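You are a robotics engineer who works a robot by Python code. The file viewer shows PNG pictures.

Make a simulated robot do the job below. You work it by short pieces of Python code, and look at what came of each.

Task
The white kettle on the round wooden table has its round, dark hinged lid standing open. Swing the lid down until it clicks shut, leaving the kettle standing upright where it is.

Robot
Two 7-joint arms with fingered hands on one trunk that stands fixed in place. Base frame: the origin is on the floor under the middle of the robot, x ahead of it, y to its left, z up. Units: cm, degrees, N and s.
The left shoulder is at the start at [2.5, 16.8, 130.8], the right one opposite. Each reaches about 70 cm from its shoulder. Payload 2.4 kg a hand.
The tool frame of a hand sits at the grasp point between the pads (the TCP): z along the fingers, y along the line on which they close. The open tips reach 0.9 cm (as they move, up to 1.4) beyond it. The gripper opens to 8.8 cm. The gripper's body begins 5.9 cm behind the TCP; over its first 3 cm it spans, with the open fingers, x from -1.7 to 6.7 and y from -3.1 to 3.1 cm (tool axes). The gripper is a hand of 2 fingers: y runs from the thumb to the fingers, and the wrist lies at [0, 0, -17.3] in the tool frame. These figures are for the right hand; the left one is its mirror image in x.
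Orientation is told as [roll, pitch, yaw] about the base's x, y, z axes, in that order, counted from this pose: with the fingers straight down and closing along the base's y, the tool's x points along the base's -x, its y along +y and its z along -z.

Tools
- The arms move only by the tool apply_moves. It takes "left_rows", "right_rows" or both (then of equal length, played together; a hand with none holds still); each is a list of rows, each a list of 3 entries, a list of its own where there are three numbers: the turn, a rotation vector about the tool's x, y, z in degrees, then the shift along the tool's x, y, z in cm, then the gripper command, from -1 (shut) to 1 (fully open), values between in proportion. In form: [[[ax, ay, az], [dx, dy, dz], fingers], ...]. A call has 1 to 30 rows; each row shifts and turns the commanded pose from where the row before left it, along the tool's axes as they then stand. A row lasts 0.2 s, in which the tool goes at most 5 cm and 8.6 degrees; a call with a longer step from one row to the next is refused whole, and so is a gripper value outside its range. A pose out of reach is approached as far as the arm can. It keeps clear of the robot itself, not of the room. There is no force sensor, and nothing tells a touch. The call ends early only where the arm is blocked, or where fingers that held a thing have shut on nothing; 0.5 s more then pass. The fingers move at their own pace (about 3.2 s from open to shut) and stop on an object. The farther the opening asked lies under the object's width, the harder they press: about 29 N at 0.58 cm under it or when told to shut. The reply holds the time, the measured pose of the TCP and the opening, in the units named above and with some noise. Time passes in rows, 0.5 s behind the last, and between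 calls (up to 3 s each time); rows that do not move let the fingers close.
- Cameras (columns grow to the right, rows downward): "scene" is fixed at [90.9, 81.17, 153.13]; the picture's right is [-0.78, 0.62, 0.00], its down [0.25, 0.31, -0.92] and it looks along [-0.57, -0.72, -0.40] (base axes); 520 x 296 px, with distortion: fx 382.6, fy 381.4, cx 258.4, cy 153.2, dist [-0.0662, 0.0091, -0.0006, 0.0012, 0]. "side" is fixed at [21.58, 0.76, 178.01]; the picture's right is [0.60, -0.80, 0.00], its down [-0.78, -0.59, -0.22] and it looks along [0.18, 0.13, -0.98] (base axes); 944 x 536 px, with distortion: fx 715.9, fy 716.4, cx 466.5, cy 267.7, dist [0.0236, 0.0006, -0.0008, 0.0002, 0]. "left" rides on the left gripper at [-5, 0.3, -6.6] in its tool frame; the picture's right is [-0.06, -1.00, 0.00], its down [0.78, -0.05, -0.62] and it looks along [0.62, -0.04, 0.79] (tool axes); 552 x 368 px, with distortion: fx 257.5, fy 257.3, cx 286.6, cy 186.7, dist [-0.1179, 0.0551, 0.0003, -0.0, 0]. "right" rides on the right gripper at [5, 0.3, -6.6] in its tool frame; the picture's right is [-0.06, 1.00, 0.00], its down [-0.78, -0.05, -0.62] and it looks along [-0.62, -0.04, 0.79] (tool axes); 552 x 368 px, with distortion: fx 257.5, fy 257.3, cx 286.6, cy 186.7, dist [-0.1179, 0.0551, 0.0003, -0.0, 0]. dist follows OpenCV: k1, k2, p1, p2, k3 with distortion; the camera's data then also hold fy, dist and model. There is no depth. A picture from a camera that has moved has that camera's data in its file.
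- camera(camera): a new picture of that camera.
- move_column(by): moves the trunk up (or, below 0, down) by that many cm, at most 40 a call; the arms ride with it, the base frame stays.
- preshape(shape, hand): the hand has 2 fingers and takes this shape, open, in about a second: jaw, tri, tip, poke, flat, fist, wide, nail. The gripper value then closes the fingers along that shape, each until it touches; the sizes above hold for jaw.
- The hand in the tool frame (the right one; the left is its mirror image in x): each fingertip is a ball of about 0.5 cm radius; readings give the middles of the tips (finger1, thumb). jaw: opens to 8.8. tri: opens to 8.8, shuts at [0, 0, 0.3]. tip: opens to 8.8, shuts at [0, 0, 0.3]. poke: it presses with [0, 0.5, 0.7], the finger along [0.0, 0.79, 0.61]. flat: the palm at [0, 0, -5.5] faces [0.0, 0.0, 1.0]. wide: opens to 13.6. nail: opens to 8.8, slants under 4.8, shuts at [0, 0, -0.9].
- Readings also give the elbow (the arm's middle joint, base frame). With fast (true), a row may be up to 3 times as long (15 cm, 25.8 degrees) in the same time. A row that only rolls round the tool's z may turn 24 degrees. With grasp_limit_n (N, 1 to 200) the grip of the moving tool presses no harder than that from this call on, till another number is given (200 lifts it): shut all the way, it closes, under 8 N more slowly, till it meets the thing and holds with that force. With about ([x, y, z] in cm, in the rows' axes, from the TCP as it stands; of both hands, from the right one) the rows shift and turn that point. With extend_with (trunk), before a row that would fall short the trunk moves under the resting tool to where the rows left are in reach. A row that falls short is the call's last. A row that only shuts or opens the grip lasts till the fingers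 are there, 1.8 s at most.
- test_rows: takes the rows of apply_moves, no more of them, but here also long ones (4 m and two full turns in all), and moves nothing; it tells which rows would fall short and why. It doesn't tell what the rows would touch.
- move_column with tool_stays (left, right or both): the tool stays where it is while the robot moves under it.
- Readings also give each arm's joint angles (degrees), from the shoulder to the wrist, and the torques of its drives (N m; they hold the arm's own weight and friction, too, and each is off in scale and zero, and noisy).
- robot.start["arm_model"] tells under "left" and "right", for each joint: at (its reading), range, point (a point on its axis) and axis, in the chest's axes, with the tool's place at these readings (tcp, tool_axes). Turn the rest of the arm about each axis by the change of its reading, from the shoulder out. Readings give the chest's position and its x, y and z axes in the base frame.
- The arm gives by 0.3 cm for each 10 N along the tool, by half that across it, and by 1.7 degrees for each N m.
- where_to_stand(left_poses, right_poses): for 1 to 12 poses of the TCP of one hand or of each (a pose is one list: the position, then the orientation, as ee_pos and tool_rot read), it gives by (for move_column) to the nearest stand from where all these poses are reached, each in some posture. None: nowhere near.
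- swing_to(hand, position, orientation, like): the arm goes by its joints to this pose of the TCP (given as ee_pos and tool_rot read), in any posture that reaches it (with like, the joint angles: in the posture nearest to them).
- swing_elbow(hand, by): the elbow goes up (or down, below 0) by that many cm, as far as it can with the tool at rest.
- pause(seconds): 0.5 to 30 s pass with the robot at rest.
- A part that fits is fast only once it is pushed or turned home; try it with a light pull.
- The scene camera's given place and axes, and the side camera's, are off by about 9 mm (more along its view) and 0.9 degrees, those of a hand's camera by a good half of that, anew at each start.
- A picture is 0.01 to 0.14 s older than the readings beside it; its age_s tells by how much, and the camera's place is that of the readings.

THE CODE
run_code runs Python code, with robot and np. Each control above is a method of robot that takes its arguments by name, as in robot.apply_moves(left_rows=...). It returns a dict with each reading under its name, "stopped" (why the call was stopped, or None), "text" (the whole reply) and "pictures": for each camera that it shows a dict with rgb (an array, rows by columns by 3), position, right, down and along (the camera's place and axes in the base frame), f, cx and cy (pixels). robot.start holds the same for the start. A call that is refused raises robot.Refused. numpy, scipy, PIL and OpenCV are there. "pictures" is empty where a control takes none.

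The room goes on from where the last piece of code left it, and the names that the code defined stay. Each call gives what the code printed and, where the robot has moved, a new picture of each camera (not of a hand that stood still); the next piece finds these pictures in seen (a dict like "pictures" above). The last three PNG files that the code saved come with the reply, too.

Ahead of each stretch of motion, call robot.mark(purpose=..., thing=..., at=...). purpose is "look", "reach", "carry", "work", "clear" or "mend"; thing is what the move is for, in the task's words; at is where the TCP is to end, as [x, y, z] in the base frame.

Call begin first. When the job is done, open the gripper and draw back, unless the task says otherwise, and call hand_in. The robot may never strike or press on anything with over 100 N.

Request:
begin()

```text
The code runs in /workdir/runs/start0.
clock: 0.0
left_ee_pos: [32.78, 26.54, 125.96]
left_tool_rot: [0.0, 0.1, -0.1]
left_gripper_width: 8.78
left_shape: jaw
left_fingertips: [[-0.01, 4.91, 0.3], [0.04, -4.97, 0.33]]
left_joint angles: [92.4, 67.6, -63.5, 111.8, -78.7, 115.2, -43.2]
left_joint torques: [5.3, 0.15, 3.04, -0.47, 0.02, 0.01, 0.01]
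left_elbow: [15.11, 40.85, 132.4]
right_ee_pos: [35.23, -6.3, 121.43]
right_tool_rot: [0.0, -0.1, 0.1]
right_gripper_width: 8.78
right_shape: jaw
right_fingertips: [[0.02, 4.93, 0.38], [-0.05, -4.88, 0.21]]
right_joint angles: [82.2, 29.3, -61.5, 108.8, 89.8, -115.3, -12.6]
right_joint torques: [9.22, -0.1, 3.46, 0.06, 0.03, 0.04, 0.02]
right_elbow: [27.32, -27.73, 128.24]
trunk travel left (down, up): [-53.7, 31.3]
chest position: [0.84, 0.1, 130.74]
chest axes: [[0.9997, 0.0, -0.0246], [0.0, 1.0, -0.0009], [0.0246, 0.0009, 0.9997]]
at 0 s; pictures: scene, right, left, side
```

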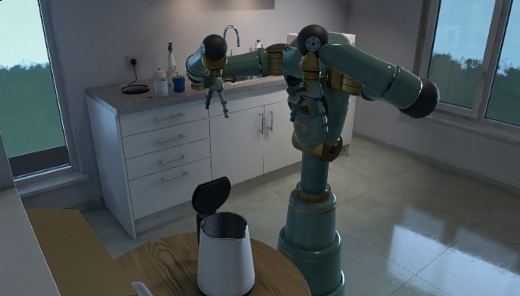

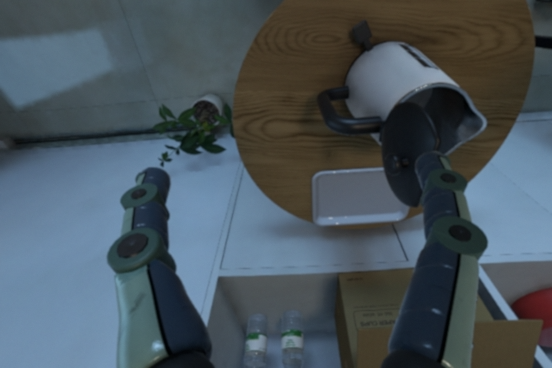

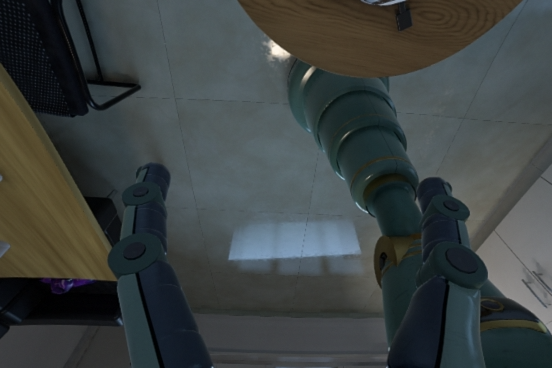

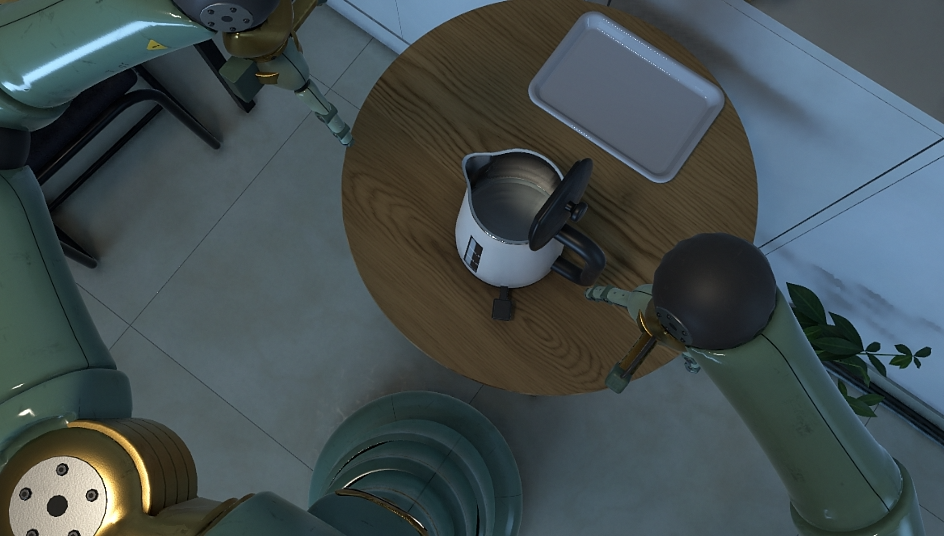

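```python
import cv2, numpy as np
from PIL import Image
P=robot.start['pictures']
for k,v in P.items():
    print(k,{a:b for a,b in v.items() if a!='rgb'})
def crop(p,box,s,name):
    x0,y0,x1,y1=box
    im=np.array(p['rgb'])[y0:y1,x0:x1]
    im=cv2.resize(im,None,fx=s,fy=s,interpolation=cv2.INTER_CUBIC)
    im=(255*(im/255.)**0.65).astype(np.uint8)
    for x in range((x0//10+1)*10,x1,10):
        cv2.line(im,(int((x-x0+.5)*s),0),(int((x-x0+.5)*s),6),(255,255,0),1)
        if x%20==0: cv2.putText(im,str(x),(int((x-x0+.5)*s)-12,18),0,.4,(255,255,0),1)
    for y in range((y0//10+1)*10,y1,10):
        cv2.line(im,(0,int((y-y0+.5)*s)),(6,int((y-y0+.5)*s)),(255,255,0),1)
        if y%20==0: cv2.putText(im,str(y),(8,int((y-y0+.5)*s)+4),0,.4,(255,255,0),1)
    Image.fromarray(im).save(name)
crop(P['side'],(440,130,620,330),5,'a.png')
crop(P['scene'],(170,165,280,296),7,'b.png')
crop(P['right'],(300,10,500,230),4.5,'c.png')
print(robot.start.keys())
print(robot.start['arm_model'])
```

```text
scene {'position': array([ 90.9 ,  81.17, 153.13]), 'right': array([-0.7829,  0.6221,  0.    ]), 'down': array([ 0.246 ,  0.3096, -0.9185]), 'along': array([-0.5714, -0.7191, -0.3954]), 'f': 382.6, 'cx': 258.4, 'cy': 153.2, 'fy': 381.4, 'dist': array([-0.0662,  0.0091, -0.0006,  0.0012,  0.    ]), 'model': 'radial', 'age_s': 0.09}
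right {'position': array([ 30.02,  -6.09, 127.98]), 'right': array([ 0.0608,  0.9981, -0.0029]), 'down': array([ 0.7852, -0.046 ,  0.6176]), 'along': array([ 0.6162, -0.0397, -0.7866]), 'f': 257.5, 'cx': 286.6, 'cy': 186.7, 'fy': 257.3, 'dist': array([-0.1179,  0.0551,  0.0003, -0.    ,  0.    ]), 'model': 'radial', 'age_s': 0.118}
left {'position': array([ 37.81,  26.73, 132.53]), 'right': array([ 0.0623, -0.9981, -0.001 ]), 'down': array([-0.7838, -0.0496,  0.619 ]), 'along': array([-0.6179, -0.0377, -0.7854]), 'f': 257.5, 'cx': 286.6, 'cy': 186.7, 'fy': 257.3, 'dist': array([-0.1179,  0.0551,  0.0003, -0.    ,  0.    ]), 'model': 'radial', 'age_s': 0.114}
side {'position': array([ 21.58,   0.76, 178.01]), 'right': array([ 0.6017, -0.7987,  0.    ]), 'down': array([-0.7791, -0.587 , -0.2199]), 'along': array([ 0.1756,  0.1323, -0.9755]), 'f': 715.9, 'cx': 466.5, 'cy': 267.7, 'fy': 716.4, 'dist': array([ 0.0236,  0.0006, -0.0008,  0.0002,  0.    ]), 'model': 'radial', 'age_s': 0.113}
dict_keys(['stopped', 'text', 'clock', 'left_ee_pos', 'left_tool_rot', 'left_gripper_width', 'left_shape', 'left_fingertips', 'left_joint angles', 'left_joint torques', 'left_elbow', 'right_ee_pos', 'right_tool_rot', 'right_gripper_width', 'right_shape', 'right_fingertips', 'right_joint angles', 'right_joint torques', 'right_elbow', 'trunk travel left (down, up)', 'chest position', 'chest axes', 'pictures', 'arm_model'])
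{'left': {'at': [92.38, 67.57, -63.52, 111.77, -78.72, 115.16, -43.18], 'range': [[-66.0, 170.0], [-23.0, 147.0], [-147.0, 147.0], [2.0, 144.0], [-164.0, 164.0], [-115.0, 115.0], [-172.0, 172.0]], 'point': [[1.58, 10.26, 0.04], [1.58, 16.67, 0.05], [4.67, 24.17, 0.19], [14.1, 40.72, 1.85], [20.75, 37.46, 5.91], [31.07, 26.25, 13.4], [31.22, 26.26, 7.9]], 'axis': [[0.0, -1.0, -0.0009], [-0.0446, -0.0009, 0.999], [-0.3812, -0.9243, -0.0178], [0.4517, -0.1694, -0.876], [-0.6078, 0.6604, -0.4411], [0.7289, 0.6843, 0.0202], [-0.0268, -0.0009, 0.9996]], 'slides': [False, False, False, False, False, False, False], 'tcp': [31.53, 26.27, -3.9], 'tool_axes': [[-0.9996, 0.0, -0.0268], [0.0, 1.0, 0.0009], [0.0268, 0.0009, -0.9996]]}, 'right': {'at': [82.16, 29.31, -61.49, 108.82, 89.83, -115.25, -12.61], 'range': [[-66.0, 170.0], [-23.0, 147.0], [-147.0, 147.0], [2.0, 144.0], [-164.0, 164.0], [-115.0, 115.0], [-172.0, 172.0]], 'point': [[1.58, -10.49, 0.02], [1.58, -16.9, 0.02], [8.59, -20.86, -0.93], [26.3, -28.02, -1.99], [30.46, -21.57, 1.52], [33.59, -6.58, 8.85], [33.74, -6.58, 3.36]], 'axis': [[0.0, -1.0, -0.0009], [-0.1332, 0.0009, -0.9911], [0.8643, -0.4894, -0.1166], [-0.1145, -0.417, 0.9016], [0.1849, 0.8828, 0.4318], [0.9757, -0.2174, 0.0266], [0.0272, 0.0, -0.9996]], 'slides': [False, False, False, False, False, False, False], 'tcp': [34.07, -6.58, -8.45], 'tool_axes': [[-0.9996, -0.0009, -0.0272], [-0.0009, 1.0, 0.0], [0.0272, 0.0, -0.9996]]}}
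at 0 s; pictures: a.png, b.png, c.png
```

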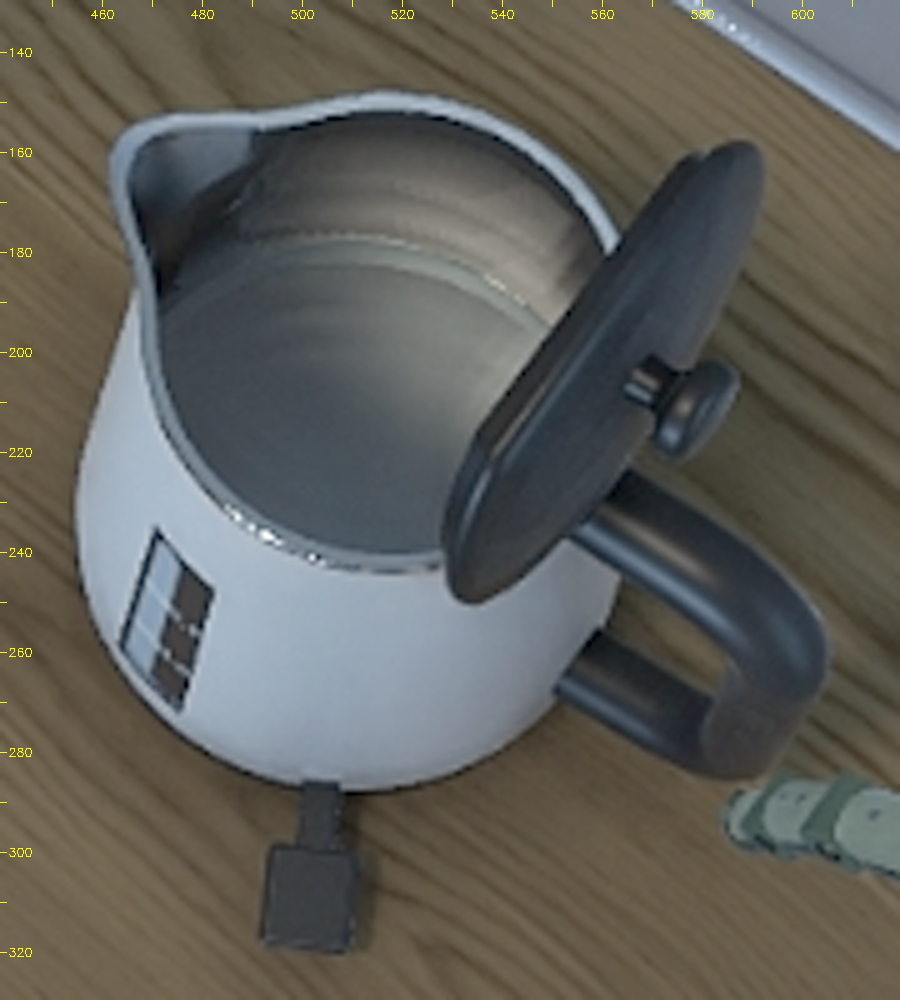

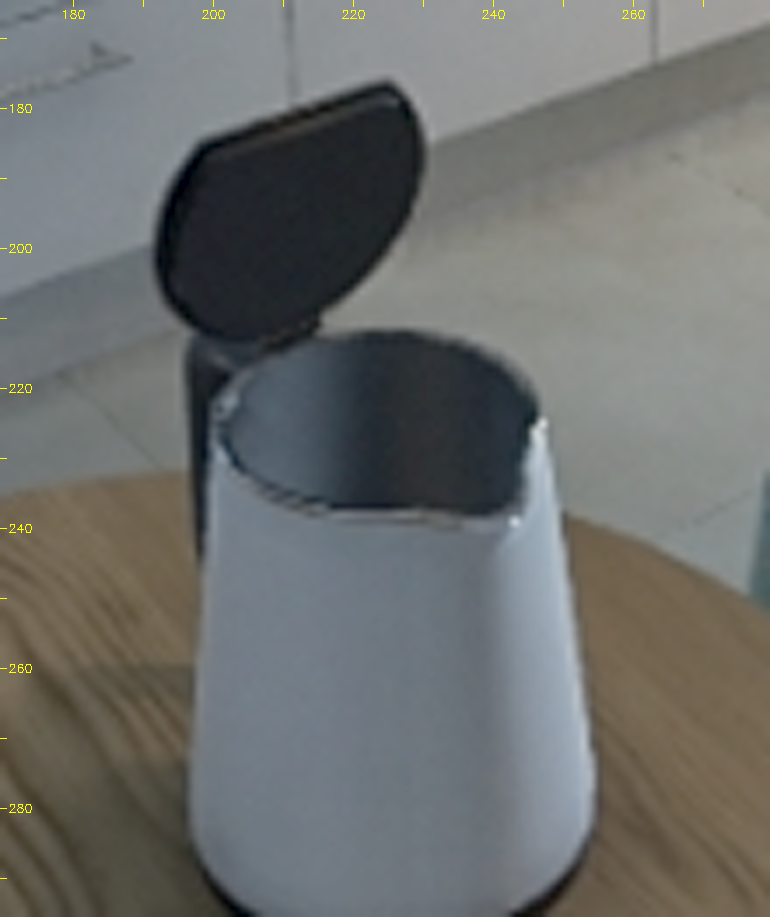

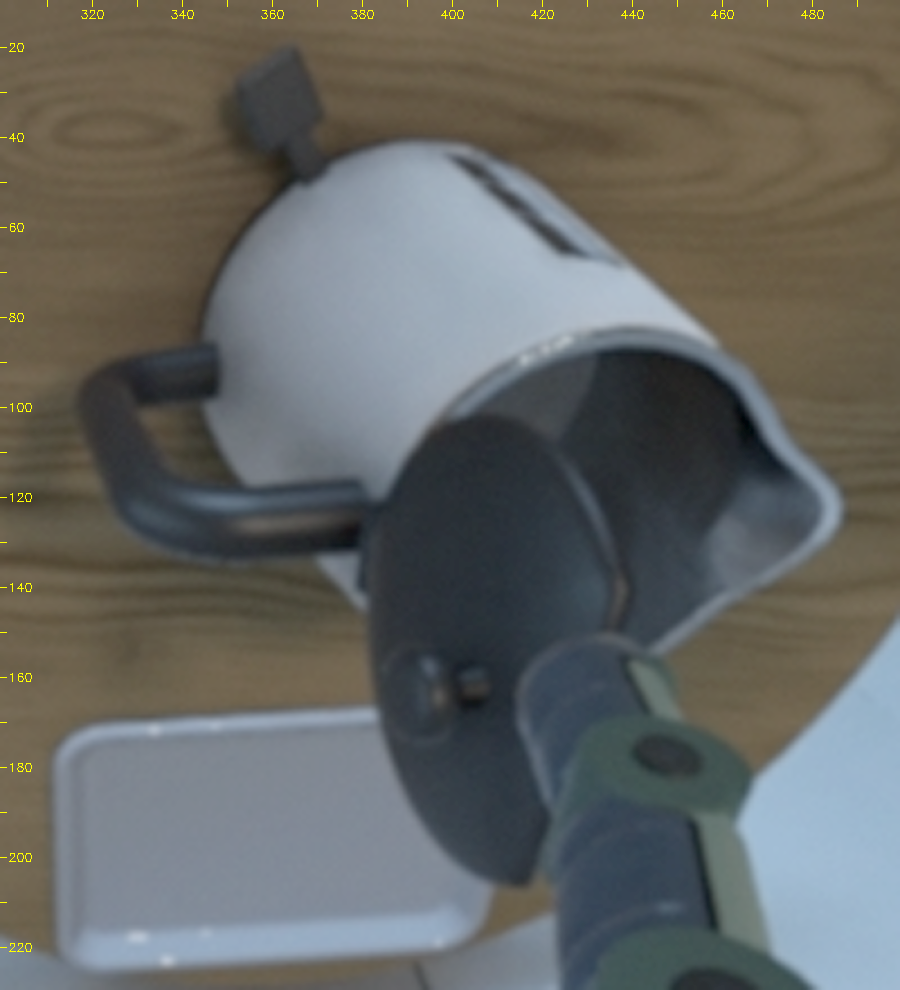

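```python
from scipy.optimize import least_squares
from scipy.spatial.transform import Rotation as Rot
def Kmat(p): return np.array([[p['f'],0,p['cx']],[0,p.get('fy',p['f']),p['cy']],[0,0,1.]])
def Rm(p): return np.array([p['right'],p['down'],p['along']],float)
def ray(p,uv):
    n=cv2.undistortPointsIter(np.array([[uv]],float),Kmat(p),np.array(p['dist'],float),None,None,(3,100,1e-9))[0,0]
    d=Rm(p).T@np.array([n[0],n[1],1.]); return np.array(p['position'],float),d/np.linalg.norm(d)
def proj(p,X):
    X=np.atleast_2d(np.array(X,float)); c=(X-p['position'])@Rm(p).T
    return cv2.projectPoints(c,np.zeros(3),np.zeros(3),Kmat(p),np.array(p['dist'],float))[0][:,0]
def tri(obs):
    A=np.zeros((3,3));b=np.zeros(3)
    for p,uv in obs:
        o,d=ray(p,uv);M=np.eye(3)-np.outer(d,d);A+=M;b+=M@o
    X=np.linalg.solve(A,b)
    return X.round(2),[ (proj(p,X)[0]-uv).round(1) for p,uv in obs]
def atz(p,uv,z):
    o,d=ray(p,uv);return o+d*(z-o[2])/d[2]
S,C,R,L=P['side'],P['scene'],P['right'],P['left']
print('spout',tri([(S,(463.5,157)),(C,(243.5,239.5)),(R,(485,122))]))
print('knob',tri([(S,(579,211)),(R,(393,164))]))
print('knob base',tri([(S,(567,205)),(R,(407,162))]))
print('lid corner near',tri([(S,(536,217)),(C,(225,177.5)),(R,(438,141))]))
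print('lid corner far',tri([(S,(561,184)),(C,(198.5,186))]))
print('plug',tri([(S,(502,309)),(R,(361.5,32)),(L,(403,18))]))
print('tray corner',tri([(S,(662,181)),(R,(314,173))]))
print('handle top root',tri([(S,(560,230)),(R,(380,124))]))
# robot tips as camera check
for h in ['left','right']:
    e=np.array(robot.start[h+'_ee_pos'])
    for t in robot.start[h+'_fingertips']:
        X=e+np.array([-t[0],t[1],-t[2]])
        print(h,X,proj(S,X),proj(C,X),proj(P[h],X))
crop(S,(570,260,730,400),6,'a.png')
crop(C,(190,70,340,160),6,'b.png')
crop(S,(290,70,380,160),8,'c.png')
```

```text
spout (array([45.93, 19.64, 97.36]), [array([-0.6,  7.3]), array([2.2, 0.9]), array([-0.7,  8.6])])
knob (array([ 47.26,   5.15, 102.99]), [array([-3.1,  1. ]), array([-2. ,  2.3])])
knob base (array([ 46.83,   6.57, 103.41]), [array([-3.5,  1.3]), array([-2.2,  2.7])])
lid corner near (array([ 42.32,   7.19, 107.94]), [array([2.7, 6.1]), array([2.5, 1.3]), array([1.2, 9.7])])
lid corner far (array([ 48.8 ,   6.89, 107.5 ]), [array([16.1, -6. ]), array([7. , 1.3])])
plug (array([36.34,  6.17, 80.7 ]), [array([-2.3,  7.8]), array([2.5, 4.4]), array([ 0.9, -2.4])])
tray corner (array([70.99, -1.05, 70.03]), [array([1.1, 0.2]), array([ 0.6, -0.3])])
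handle top root (array([46.89,  6.21, 93.42]), [array([-4.7,  2.4]), array([-2.2,  3.8])])
left [ 32.79  31.45 125.66] [[242.79746059  75.60228821]] [[328.09216318 131.93430472]] [[136.90691359 170.27179467]]
left [ 32.74  21.57 125.63] [[339.23426811 146.91255723]] [[295.5822624  120.32564313]] [[424.71520261 185.54637783]]
right [ 35.21  -1.37 121.05] [[589.50935779 306.92013276]] [[229.89210487 117.28709309]] [[434.76994634 174.35033604]]
right [ 35.28 -11.18 121.22] [[693.54448441 380.36950028]] [[210.49912657 108.66228024]] [[151.40857184 192.11696086]]
at 0 s; pictures: a.png, b.png, c.png
```

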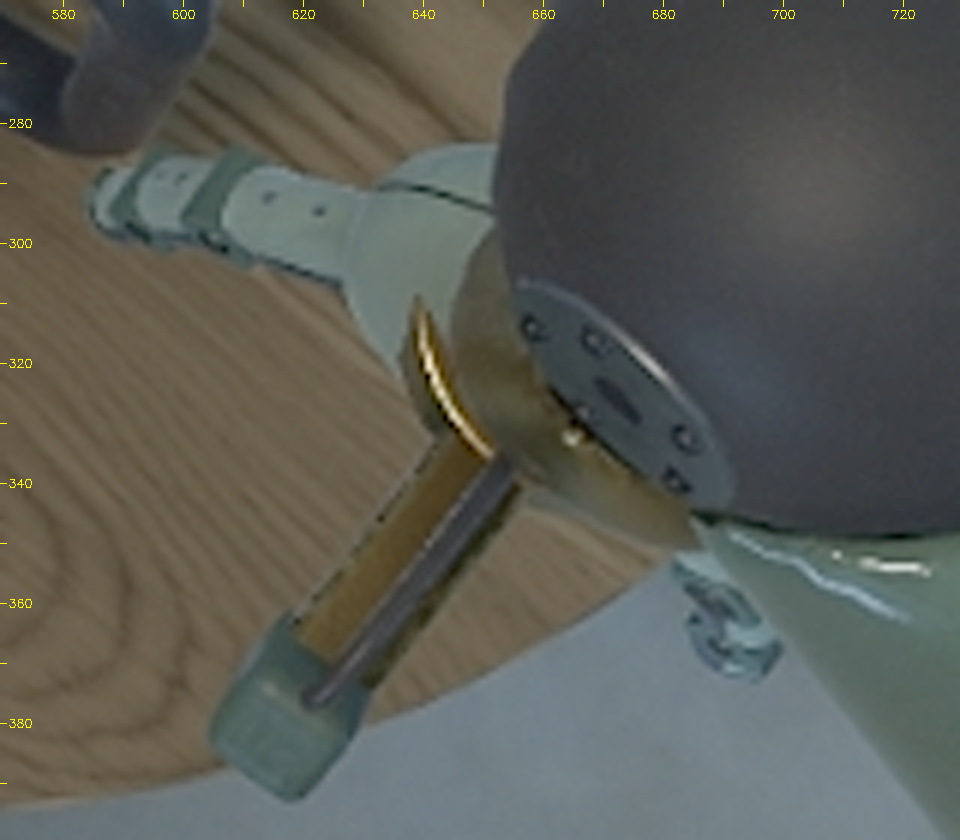

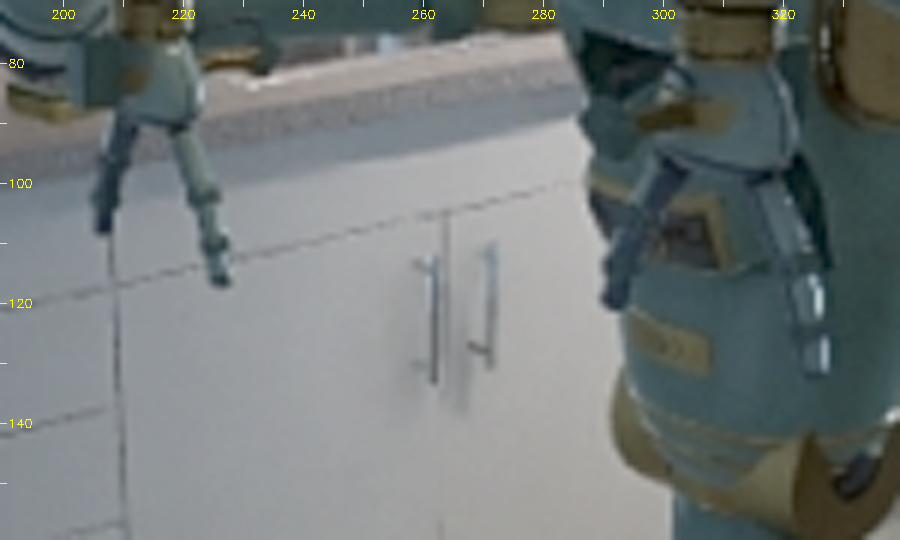

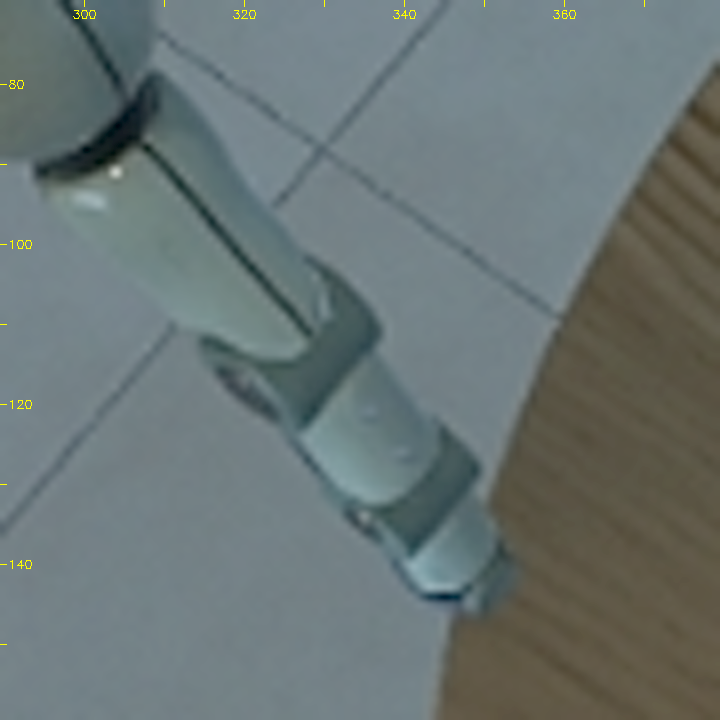

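```python
def adj(p,v):
    q=dict(p); Q=Rot.from_rotvec(np.radians(v[3:])).as_matrix()
    q['position']=np.array(p['position'])+v[:3]
    for k in ['right','down','along']: q[k]=Q@np.array(p[k])
    return q
def A(px,box,s): return [((x/s)+box[0]-.5,(y/s)+box[1]-.5) for x,y in px]
rimS=A([(390,100),(470,115),(540,155),(590,208),(610,245),(150,345),(165,415),(205,480),(260,530),(330,558),(400,565),(320,108)],(440,130),5)
rimC=A([(390,331),(450,340),(510,375),(541,425),(330,336),(260,362),(220,410),(225,455),(270,493),(330,512),(390,516)],(170,165),7)
rimR=A([(450,408),(500,372),(560,346),(620,337),(690,348),(740,382),(670,640)],(300,10),4.5)
known=[('S',[35.21,-1.37,121.05],(590,293.5)),('S',[35.28,-11.18,121.22],(691,367)),('S',[32.74,21.57,125.63],(347,140)),
('C',[35.21,-1.37,121.05],(226.3,115)),('C',[35.28,-11.18,121.22],(206.5,106.7)),('C',[32.74,21.57,125.63],(292,119)),('C',[32.79,31.45,125.66],(325.5,130)),
('R',[35.21,-1.37,121.05],(432,166)),('R',[35.28,-11.18,121.22],(152,183)),('L',[32.79,31.45,125.66],(152,179)),('L',[32.74,21.57,125.63],(435,193))]
pts={'spout':[('S',(463.5,157)),('C',(243.5,239.5)),('R',(484.5,122))],
'knob':[('S',(579,211)),('R',(393,164))],
'kb':[('S',(567,205)),('R',(406,162))],
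'corner':[('S',(536,217.5)),('C',(225,177.5)),('R',(437.5,141))],
'plug':[('S',(501.5,308.5)),('R',(361.5,32)),('L',(403,18))],
'hroot':[('S',(560,230)),('R',(380,124))],
}
tabS=[(342,200),(355,263),(400,336),(470,381),(550,395),(757,200),(747,130),(375,85),(440,25)]
tabR=[(234,120),(243,65),(270,18),(245,168),(280,206),(535,50),(525,100),(495,155)]
tabL=[(240,3),(280,45),(330,71),(375,77),(430,68),(480,42),(520,4)]
tabC=[(170,235),(140,247),(120,258),(255,240),(280,255),(300,273),(310,292)]
names=list(pts)
def unpack(x):
    cams={k:adj(p,x[6*i:6*i+6]) for i,(k,p) in enumerate([('S',S),('C',C),('R',R),('L',L)])}
    return cams,x[24:28],x[28:32],x[32:].reshape(-1,3)
th=np.linspace(0,2*np.pi,1441)
def circ(c): return np.c_[c[0]+c[3]*np.cos(th),c[1]+c[3]*np.sin(th),c[2]+0*th]
def cres(p,c,uvs):
    out=[]
    for uv in uvs:
        f=lambda u:np.linalg.norm(atz(p,u,c[2])[:2]-c[:2])-c[3]
        u=np.array(uv,float);f0=f(u);g=np.hypot(f(u+[.5,0])-f0,f(u+[0,.5])-f0)*2
        out.append(f0/g)
    return np.array(out)
def res(x):
    cams,rim,tab,X=unpack(x);r=[]
    for i,s in enumerate([1,1,.55,.55]): r+=list(x[6*i:6*i+3]/(.7*s))+list(x[6*i+3:6*i+6]/(.65*s))
    for k,Y,uv in known: r+=list((proj(cams[k],Y)[0]-uv)/{'S':2,'C':.8,'R':4,'L':4}[k])
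    for n,Y in zip(names,X):
        for k,uv in pts[n]: r+=list((proj(cams[k],Y)[0]-uv)/1.5)
    for k,u in [('S',rimS),('C',rimC),('R',rimR)]: r+=list(cres(cams[k],rim,u)/.8)
    for k,u in [('S',tabS),('C',tabC),('R',tabR),('L',tabL)]: r+=list(cres(cams[k],tab,u)/2.5)
    return np.array(r)
x0=np.r_[np.zeros(24),46,12,97,6,52,10,75,30,np.array([[46,19.6,97],[47,5,103],[47,6.5,103],[42,7,108],[36,6,78],[47,6,93]]).ravel()]
o=least_squares(res,x0,loss='soft_l1',diff_step=None)
cams,rim,tab,X=unpack(o.x); camadj=o.x[:24].reshape(4,6)
np.set_printoptions(precision=2,suppress=True)
print(camadj,rim,tab,dict(zip(names,X)),o.cost); print(res(o.x))
```

```text
[[-0.45 -0.21  1.23 -0.28  0.64 -0.06]
 [-0.1  -0.25 -0.31  0.47  0.31 -0.43]
 [ 0.14  0.07  0.32 -0.12 -0.11 -0.07]
 [ 0.25  0.44 -0.07  0.21 -0.06  0.04]] [45.69 11.64 97.12  5.8 ] [55.64 11.64 77.56 30.83] {'spout': array([45.54, 19.81, 96.98]), 'knob': array([ 45.67,   4.28, 105.56]), 'kb': array([ 45.46,   5.67, 105.57]), 'corner': array([ 41.87,   7.24, 107.54]), 'plug': array([36.23,  6.15, 78.88]), 'hroot': array([45.18,  5.22, 96.95])} 15.456631019202806
[-0.65 -0.3   1.76 -0.43  0.99 -0.1  -0.15 -0.35 -0.44  0.72  0.48 -0.66
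  0.37  0.18  0.83 -0.33 -0.31 -0.19  0.64  1.15 -0.18  0.58 -0.17  0.1
 -0.06  0.65  0.2  -0.4  -1.09 -0.73 -0.12  0.17  0.31 -0.39  0.23 -0.68
 -0.95  0.29 -0.34 -0.18  0.11 -0.02 -0.14 -0.26  0.02  0.13 -0.72  0.79
 -0.22  0.15 -0.06  1.46 -0.33  0.08 -0.21  0.25 -0.19  0.06 -0.11  0.15
  0.61 -0.04  0.06  0.25  0.33 -0.25 -0.37  0.11 -0.14  0.28  0.11 -0.01
 -0.84  0.29 -0.42  0.87  0.4   0.06 -0.49 -0.62 -0.85 -0.27 -0.03 -0.1
  0.48  0.02 -0.27  0.69  0.53  0.22 -0.84  0.77  0.69  0.86  0.4   0.05
 -0.12  0.14  0.55  0.86  0.41  0.09 -0.43 -0.54 -0.32  0.47 -0.39 -0.19
  1.12  0.87 -0.09 -0.23  1.04 -0.38 -0.23  0.2  -0.62 -0.72 -0.13 -0.79
 -0.13  0.16 -0.41 -0.49 -0.61  0.31 -0.12  0.27  0.25  0.4   0.01 -0.25
 -0.27 -0.31  0.62  1.24 -0.19]
at 0 s; pictures: none, as the robot has not moved
```

```python
Sx,Cx,Rx=cams['S'],cams['C'],cams['R']
print('far corner',tri([(Sx,(569,177)),(Cx,(198.5,186))]))
print('hinge near end',tri([(Cx,(215,211)),(Rx,(381,120))]))
print('handle bend',tri([(Sx,(595,257)),(Rx,(335,123))]))
for z in [96,97]: print(atz(Sx,(562,231),z),atz(Sx,(587,249),z),atz(Rx,(378,124),z),atz(Rx,(345,125),z))
def lidpts(h,ang,yaw=0,rad=5.9,off=6.1,cut=4.0,t=0):
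    a=np.radians(ang);ex=np.array([np.cos(np.radians(yaw)),np.sin(np.radians(yaw)),0]);ey=np.array([-ex[1],ex[0],0]);ez=np.array([0,0,1.])
    u=np.cos(a)*ey+np.sin(a)*ez;n=-np.sin(a)*ey+np.cos(a)*ez
    tt=np.linspace(0,2*np.pi,121)
    return np.array(h)+np.outer(rad*np.cos(tt),ex)+np.outer(off+np.minimum(rad*np.sin(tt),cut),u)+t*n
lidS=A([(745,141),(763,170),(752,235),(715,320),(560,530),(510,585),(470,603),(445,570),(447,500),(475,430),(540,345),(620,250)],(440,130),5)
lidC=A([(385,81),(412,105),(426,160),(415,215),(375,270),(330,308),(215,340),(175,310),(153,255),(165,195),(205,138),(290,108)],(170,165),7)
lidR=A([(480,415),(430,438),(390,500),(370,600),(380,700),(420,805),(475,868),(520,885),(540,432),(585,485),(628,585)],(300,10),4.5)
def lres(x):
    r=[]
    Y=np.r_[lidpts(x[:3],x[3],x[4],x[5],0,x[6],-.35),lidpts(x[:3],x[3],x[4],x[5],0,x[6],.35)]
    for p,u in [(Sx,lidS),(Cx,lidC),(Rx,lidR)]:
        hull=cv2.convexHull(proj(p,Y).astype(np.float32))
        r+=[cv2.pointPolygonTest(hull,(float(a),float(b)),True) for a,b in u]
    return np.array(r)
def jac(x):
    return np.array([(lres(x+d*.02)-lres(x-d*.02))/.04 for d in np.eye(len(x))]).T
ol=least_squares(lres,[45.6,6.5,103.5,83,0,5.9,4.2],jac=jac,loss='soft_l1')
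print(ol.x,lres(ol.x))
x=ol.x
def over(p,Ys,box,s,name):
    crop(p,box,s,name);im=np.array(Image.open(name))
    for Y in Ys:
        for u in proj(p,Y): cv2.circle(im,(int((u[0]-box[0]+.5)*s),int((u[1]-box[1]+.5)*s)),1,(255,0,0),-1)
    Image.fromarray(im).save(name)
Ys=[lidpts(x[:3],x[3],x[4],x[5],0,x[6],-.35),lidpts(x[:3],x[3],x[4],x[5],0,x[6],.35),circ(rim)[::12]]
over(Sx,Ys,(440,130,620,330),5,'a.png');over(Cx,Ys,(170,165,280,296),7,'b.png');over(Rx,Ys,(300,10,500,230),4.5,'c.png')
```

```text
far corner (array([ 48.48,   6.67, 106.89]), [array([ 8.1, -2.9]), array([3.6, 0.7])])
hinge near end (array([44.18,  5.21, 97.38]), [array([-0.2, -0. ]), array([ 0.3, -0.4])])
handle bend (array([46.13, -0.12, 93.53]), [array([ 0.3, -0. ]), array([ 0.2, -0.2])])
[45.63  4.92 96.  ] [45.61  1.25 96.  ] [45.43  5.34 96.  ] [45.38  0.82 96.  ]
[45.34  4.87 97.  ] [45.32  1.24 97.  ] [44.96  4.99 97.  ] [44.91  0.6  97.  ]
[ 45.75   6.51 103.76  81.83   0.84   5.72   4.25] [-0.58 -0.22 -1.25 -1.64  0.67 -0.18 -1.15  1.09 -1.02 -1.42 -0.8   0.83
 -0.04 -0.22 -0.15 -0.4   0.31  0.64 -0.05  0.1  -0.15 -0.21  0.13  0.01
 -1.58  0.02  0.56  0.31  0.8   1.52  1.3  -0.44 -0.04  1.5   1.53]
at 0 s; pictures: a.png, b.png, c.png
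```

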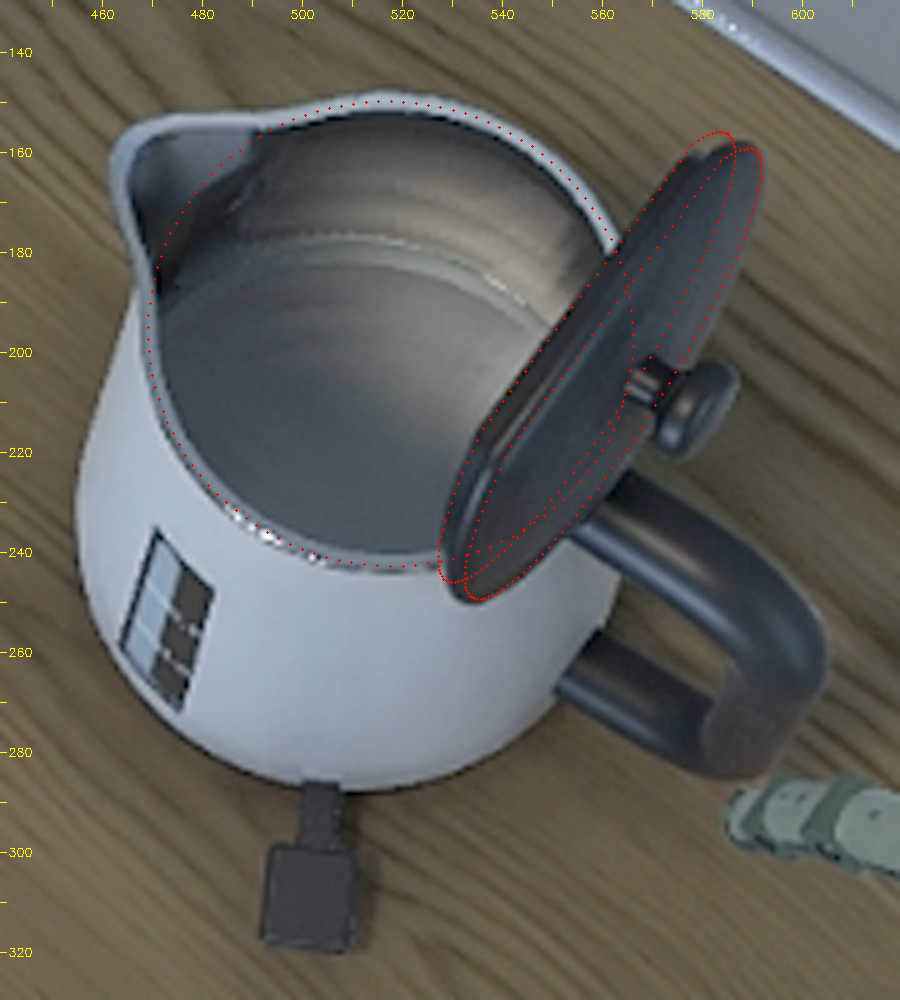

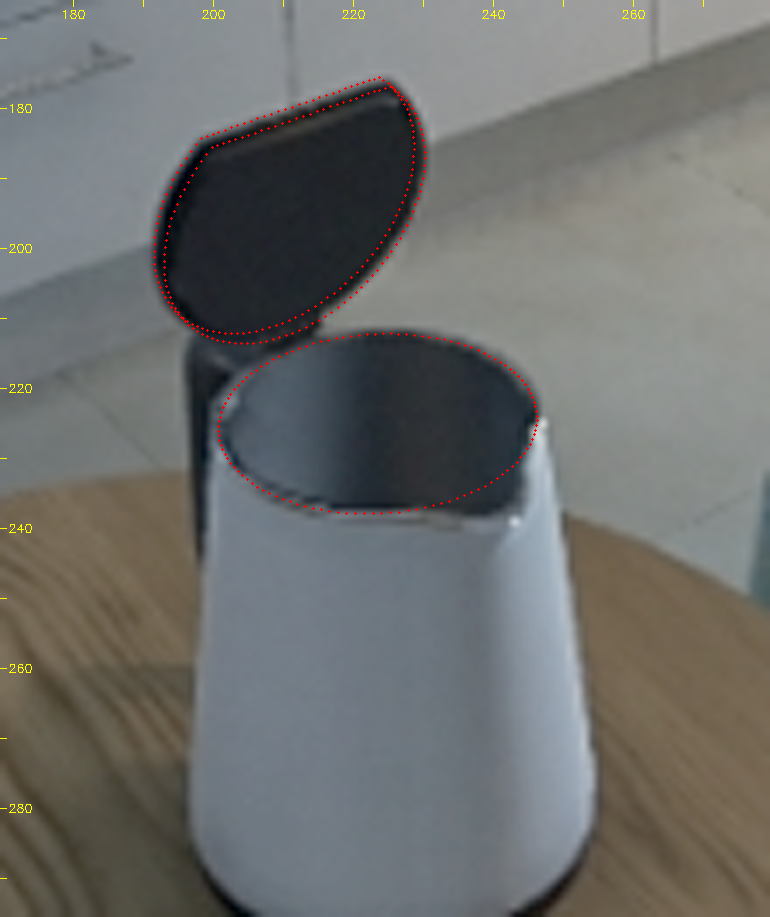

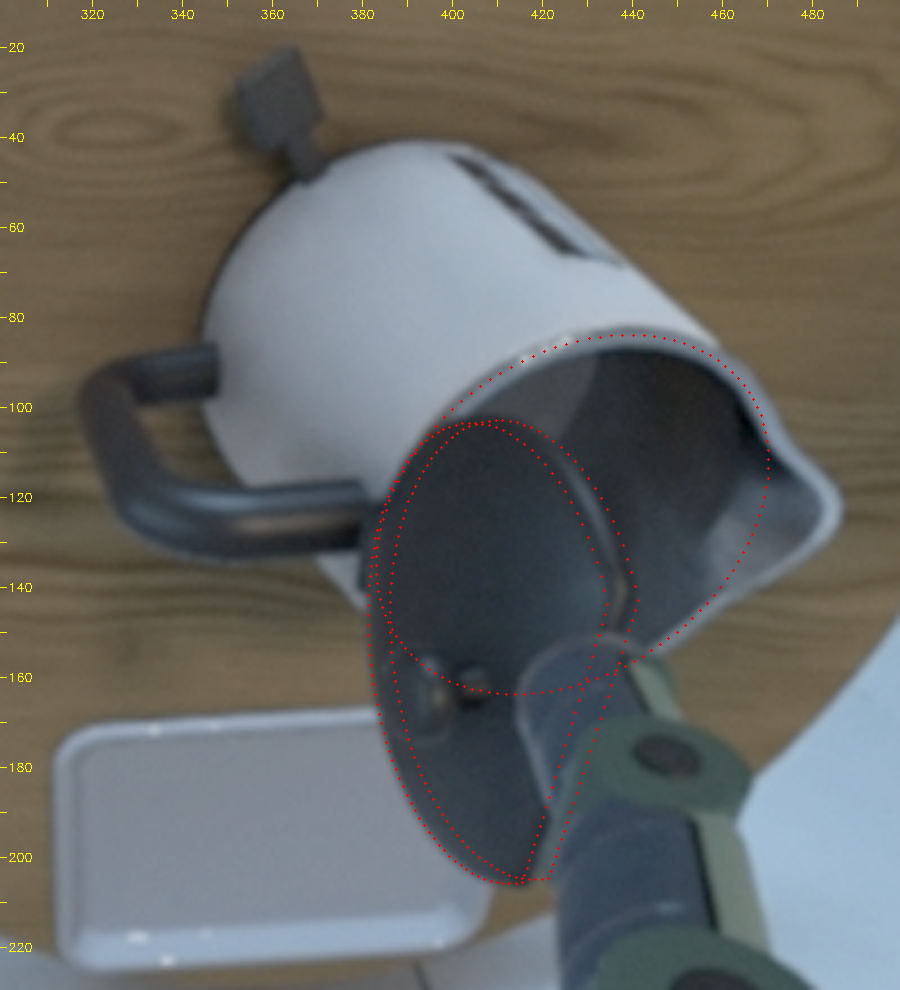

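```python
R0=np.diag([-1.,1,-1])
def ori(rpy): return Rot.from_euler('xyz',rpy,degrees=True).as_matrix()@R0
def mkrows(start,poses,g=-1):
    p,Q=start;rows=[]
    for p2,Q2 in poses:
        rows.append([np.degrees(Rot.from_matrix(Q.T@Q2).as_rotvec()).round(3).tolist(),(Q.T@(p2-p)).round(3).tolist(),g]);p,Q=p2,Q2
    return rows
H=np.array([45.7,5.5,97.7])
def onlid(a,r=8.0,n=1.6,x=43.0):
    a=np.radians(a);return np.array([x,H[1]+r*np.cos(a)-n*np.sin(a),H[2]+r*np.sin(a)+n*np.cos(a)])
cur=(np.array(robot.start['right_ee_pos']),ori(robot.start['right_tool_rot']))
pre=onlid(82,n=3.4)
ctrl=np.array([41.5,-2.5,108.])
app=[]
N=17
for i in range(1,N+1):
    t=i/N;s=t*t*(3-2*t)
    app.append(((1-s)**2*cur[0]+2*s*(1-s)*ctrl+s*s*pre,ori([45*s,-15*s,0])))
arc=[(onlid(a),ori([5+40*a/82,-15,0])) for a in np.linspace(82,-4,12)]
print(pre,arc[-1][0])
print(robot.test_rows(right_rows=mkrows(cur,app+arc))['text'])
```

```text
[ 43.     3.25 106.1 ] [43.   13.59 98.74]
every row is in reach
right fingertips at the last pose, as now bent (base frame): [[42.9, 18.3, 98.6], [43.0, 8.5, 98.2]]
at 0 s; pictures: scene, side
```

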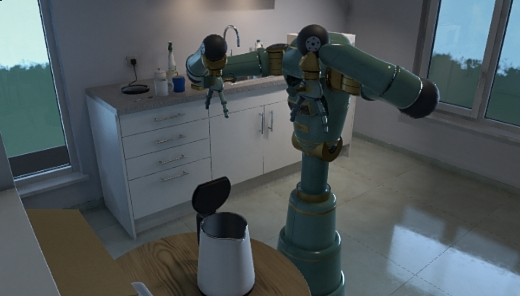

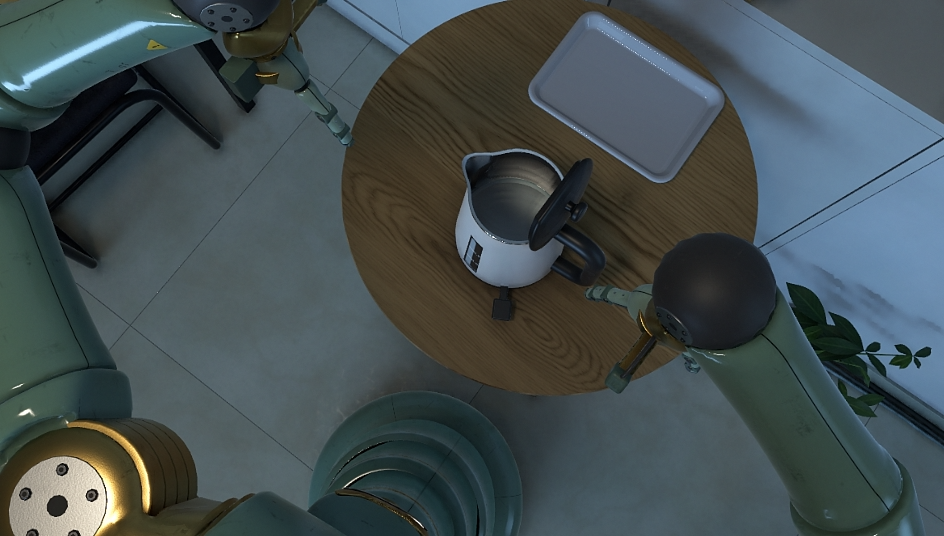

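```python
robot.mark(purpose='reach',thing="the kettle's lid",at=pre.round(1).tolist())
r=robot.apply_moves(right_rows=mkrows(cur,app));cur=app[-1]
print(r['text'])
```

```text
clock: 4.7
left_ee_pos: [32.8, 26.49, 125.98]
left_tool_rot: [-0.1, 0.1, -0.1]
left_gripper_width: 8.78
left_shape: jaw
left_fingertips: [[-0.01, 4.91, 0.3], [0.04, -4.97, 0.33]]
left_joint angles: [92.3, 67.5, -63.5, 111.7, -78.7, 115.1, -43.1]
left_joint torques: [5.28, -0.09, 3.01, -0.65, 0.0, 0.01, 0.0]
left_elbow: [15.11, 40.85, 132.4]
right_ee_pos: [42.84, 3.21, 106.1]
right_tool_rot: [44.9, -14.7, 0.0]
right_gripper_width: 0.59
right_shape: jaw
right_fingertips: [[-0.02, 0.11, 0.32], [0.01, -1.58, 0.27]]
right_joint angles: [55.3, 30.5, -65.9, 93.5, 78.8, -51.7, -47.0]
right_joint torques: [8.99, 0.79, 3.67, 1.02, 0.13, 0.17, 0.04]
right_elbow: [23.0, -28.26, 117.27]
right joints allow a turn about the tool's z of: [250.0, -120.0]
trunk travel left (down, up): [-53.7, 31.3]
chest position: [0.82, 0.09, 130.78]
chest axes: [[0.9997, 0.0, -0.0244], [0.0, 1.0, -0.0008], [0.0244, 0.0008, 0.9997]]
at 5 s; pictures: scene, right, side
```

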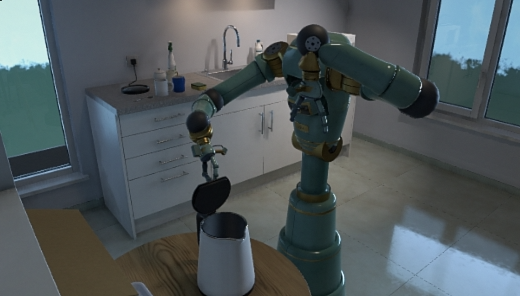

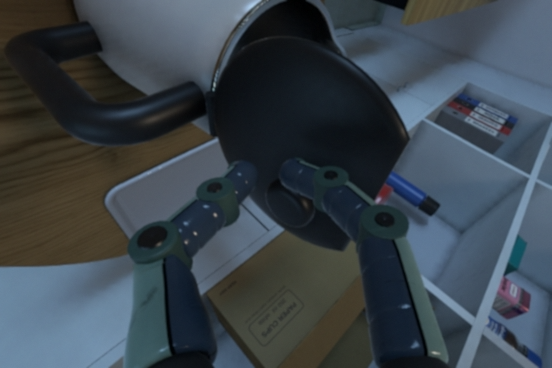

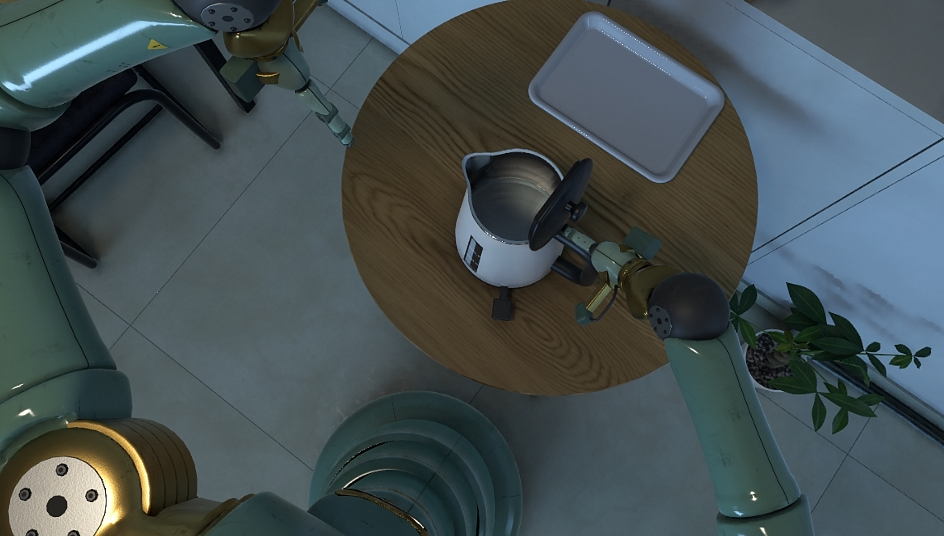

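```python
r1=r
R1=seen['right']
def handadj(p,rpy):
    Q=ori(rpy)@ori(robot.start['right_tool_rot']).T
    return adj(p,np.r_[Q@camadj[2,:3],Q@camadj[2,3:]])
R1x=handadj(R1,r['right_tool_rot'])
tips=np.array(r['right_ee_pos'])+np.array(r['right_fingertips'])@ori(r['right_tool_rot']).T
print(tips)
over(R1x,Ys+[tips,np.array([H+[d,0,0] for d in np.linspace(-1.5,1.5,10)])],(170,0,450,270),3.5,'a.png')
S1=dict(Sx);S1['rgb']=seen['side']['rgb']
over(S1,Ys+[tips],(480,130,660,300),5,'b.png')
print('knob',tri([(Sx,(579,211)),(Rx,(393,164)),(R1x,(290,203))]))
print('corner',tri([(Sx,(538,219)),(Cx,(225,177)),(Rx,(437,141)),(R1x,(408,139))]))
print('hinge near end',tri([(Cx,(215,211)),(Rx,(381,120)),(R1x,(211,93))]))
```

```text
[[ 42.9    3.51 105.96]
 [ 43.16   2.28 104.83]]
knob (array([ 45.6 ,   4.21, 105.74]), [array([-0.1,  0.4]), array([-0.2,  0.8]), array([ 0.4, -1.5])])
corner (array([ 41.77,   7.04, 107.92]), [array([ 0.3, -0.7]), array([-0.1, -0.8]), array([1.1, 0.7]), array([-6.2, -5.7])])
hinge near end (array([44.33,  5.37, 97.6 ]), [array([-0.4, -0.3]), array([1.9, 1.3]), array([-4.4, -4. ])])
at 5 s; pictures: a.png, b.png
```

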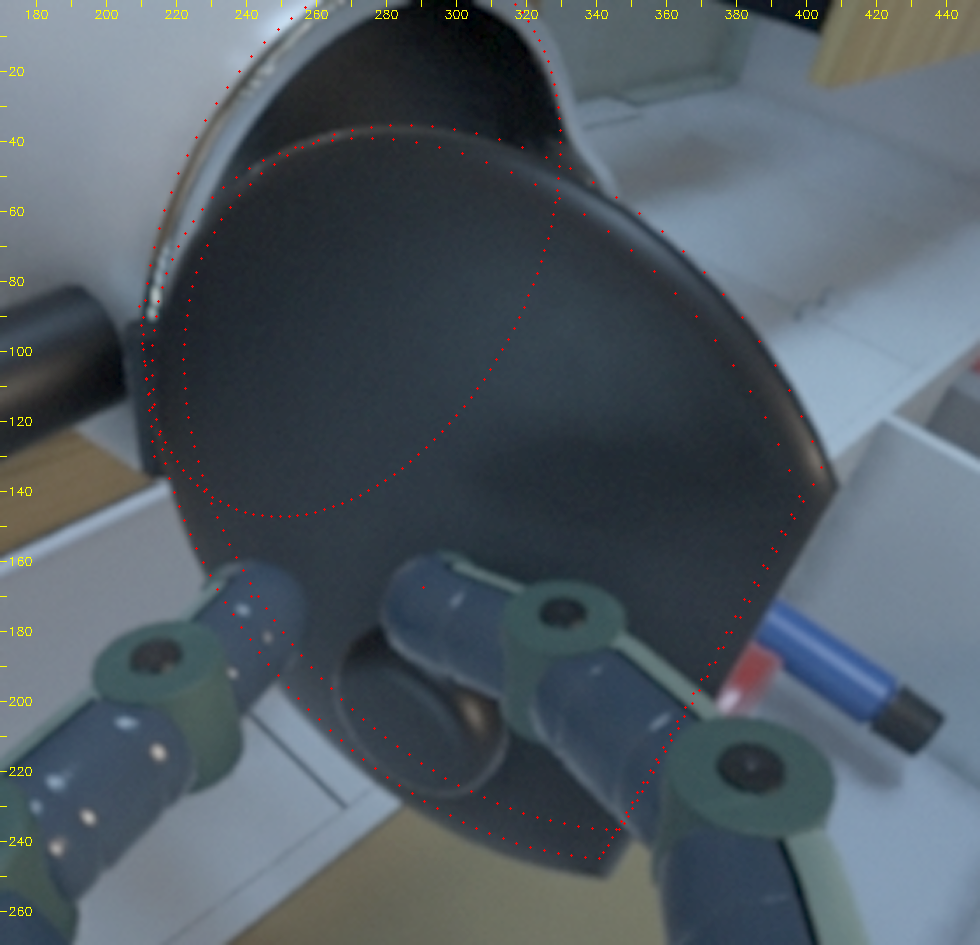

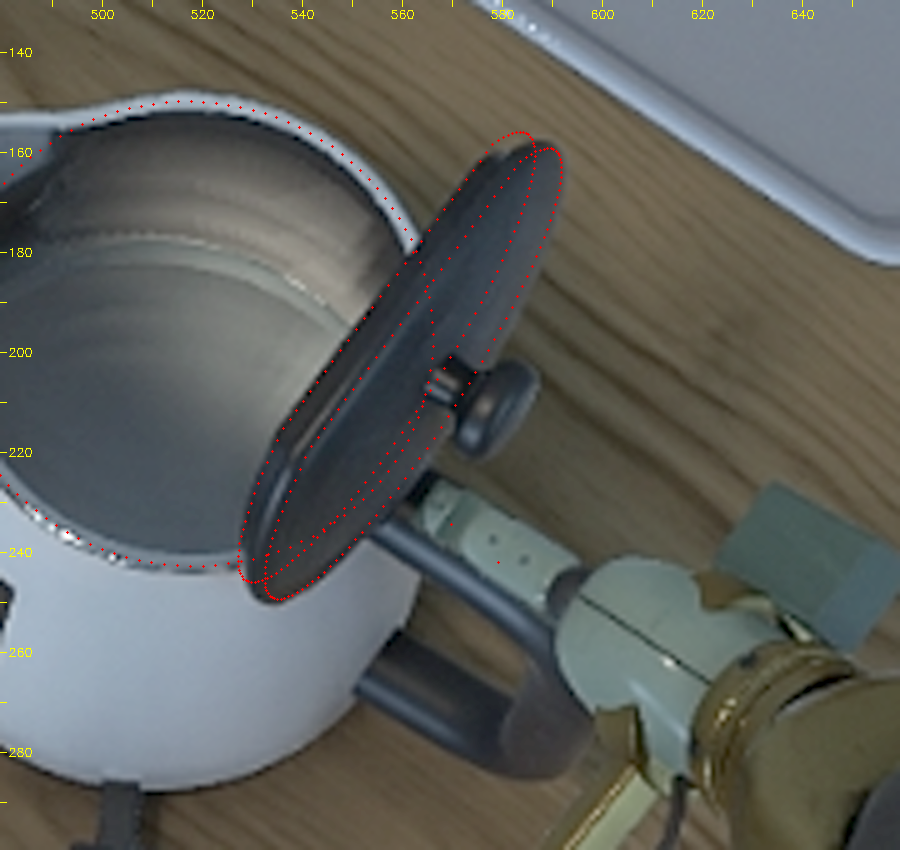

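```python
arc=[(onlid(82,r=8.1,n=2.7),ori([45,-15,0])),(onlid(81,r=8.2,n=1.9),ori([44.5,-15,0]))]
for a in [77,71,64,57,50,43,36,29,22,16,11,7,4]:
    arc.append((onlid(a,r=8.4,x=43.1),ori([4+41*a/82,-15,0])))
robot.mark(purpose='work',thing="the kettle's lid",at=arc[-1][0].round(1).tolist())
r=robot.apply_moves(right_rows=mkrows(cur,arc));cur=arc[-1]
print(cur[0]);print(r['text'])
```

```text
[43.1  13.77 99.88]
clock: 8.2
left_ee_pos: [32.81, 26.49, 125.97]
left_tool_rot: [-0.1, 0.1, -0.1]
left_gripper_width: 8.78
left_shape: jaw
left_fingertips: [[-0.01, 4.91, 0.3], [0.04, -4.97, 0.33]]
left_joint angles: [92.5, 67.2, -63.5, 111.7, -78.6, 115.3, -42.8]
left_joint torques: [5.28, 0.52, 3.09, -0.47, 0.03, -0.02, -0.03]
left_elbow: [14.86, 41.02, 132.32]
right_ee_pos: [42.88, 13.58, 99.95]
right_tool_rot: [6.1, -14.9, -0.1]
right_gripper_width: 0.0
right_shape: jaw
right_fingertips: [[0.04, 0.18, 0.29], [-0.05, -0.58, 0.17]]
right_joint angles: [67.1, -7.3, -85.7, 61.1, 53.3, -73.7, -19.8]
right_joint torques: [9.0, -1.85, 3.31, 0.86, -0.03, 0.14, -0.02]
right_elbow: [26.94, -10.8, 120.07]
right joints allow a turn about the tool's z of: [210.0, -160.0]
trunk travel left (down, up): [-53.7, 31.3]
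chest position: [0.97, 0.22, 130.82]
chest axes: [[0.9997, 0.0, -0.0248], [0.0, 1.0, -0.0017], [0.0248, 0.0017, 0.9997]]
at 8 s; pictures: scene, right, side
```

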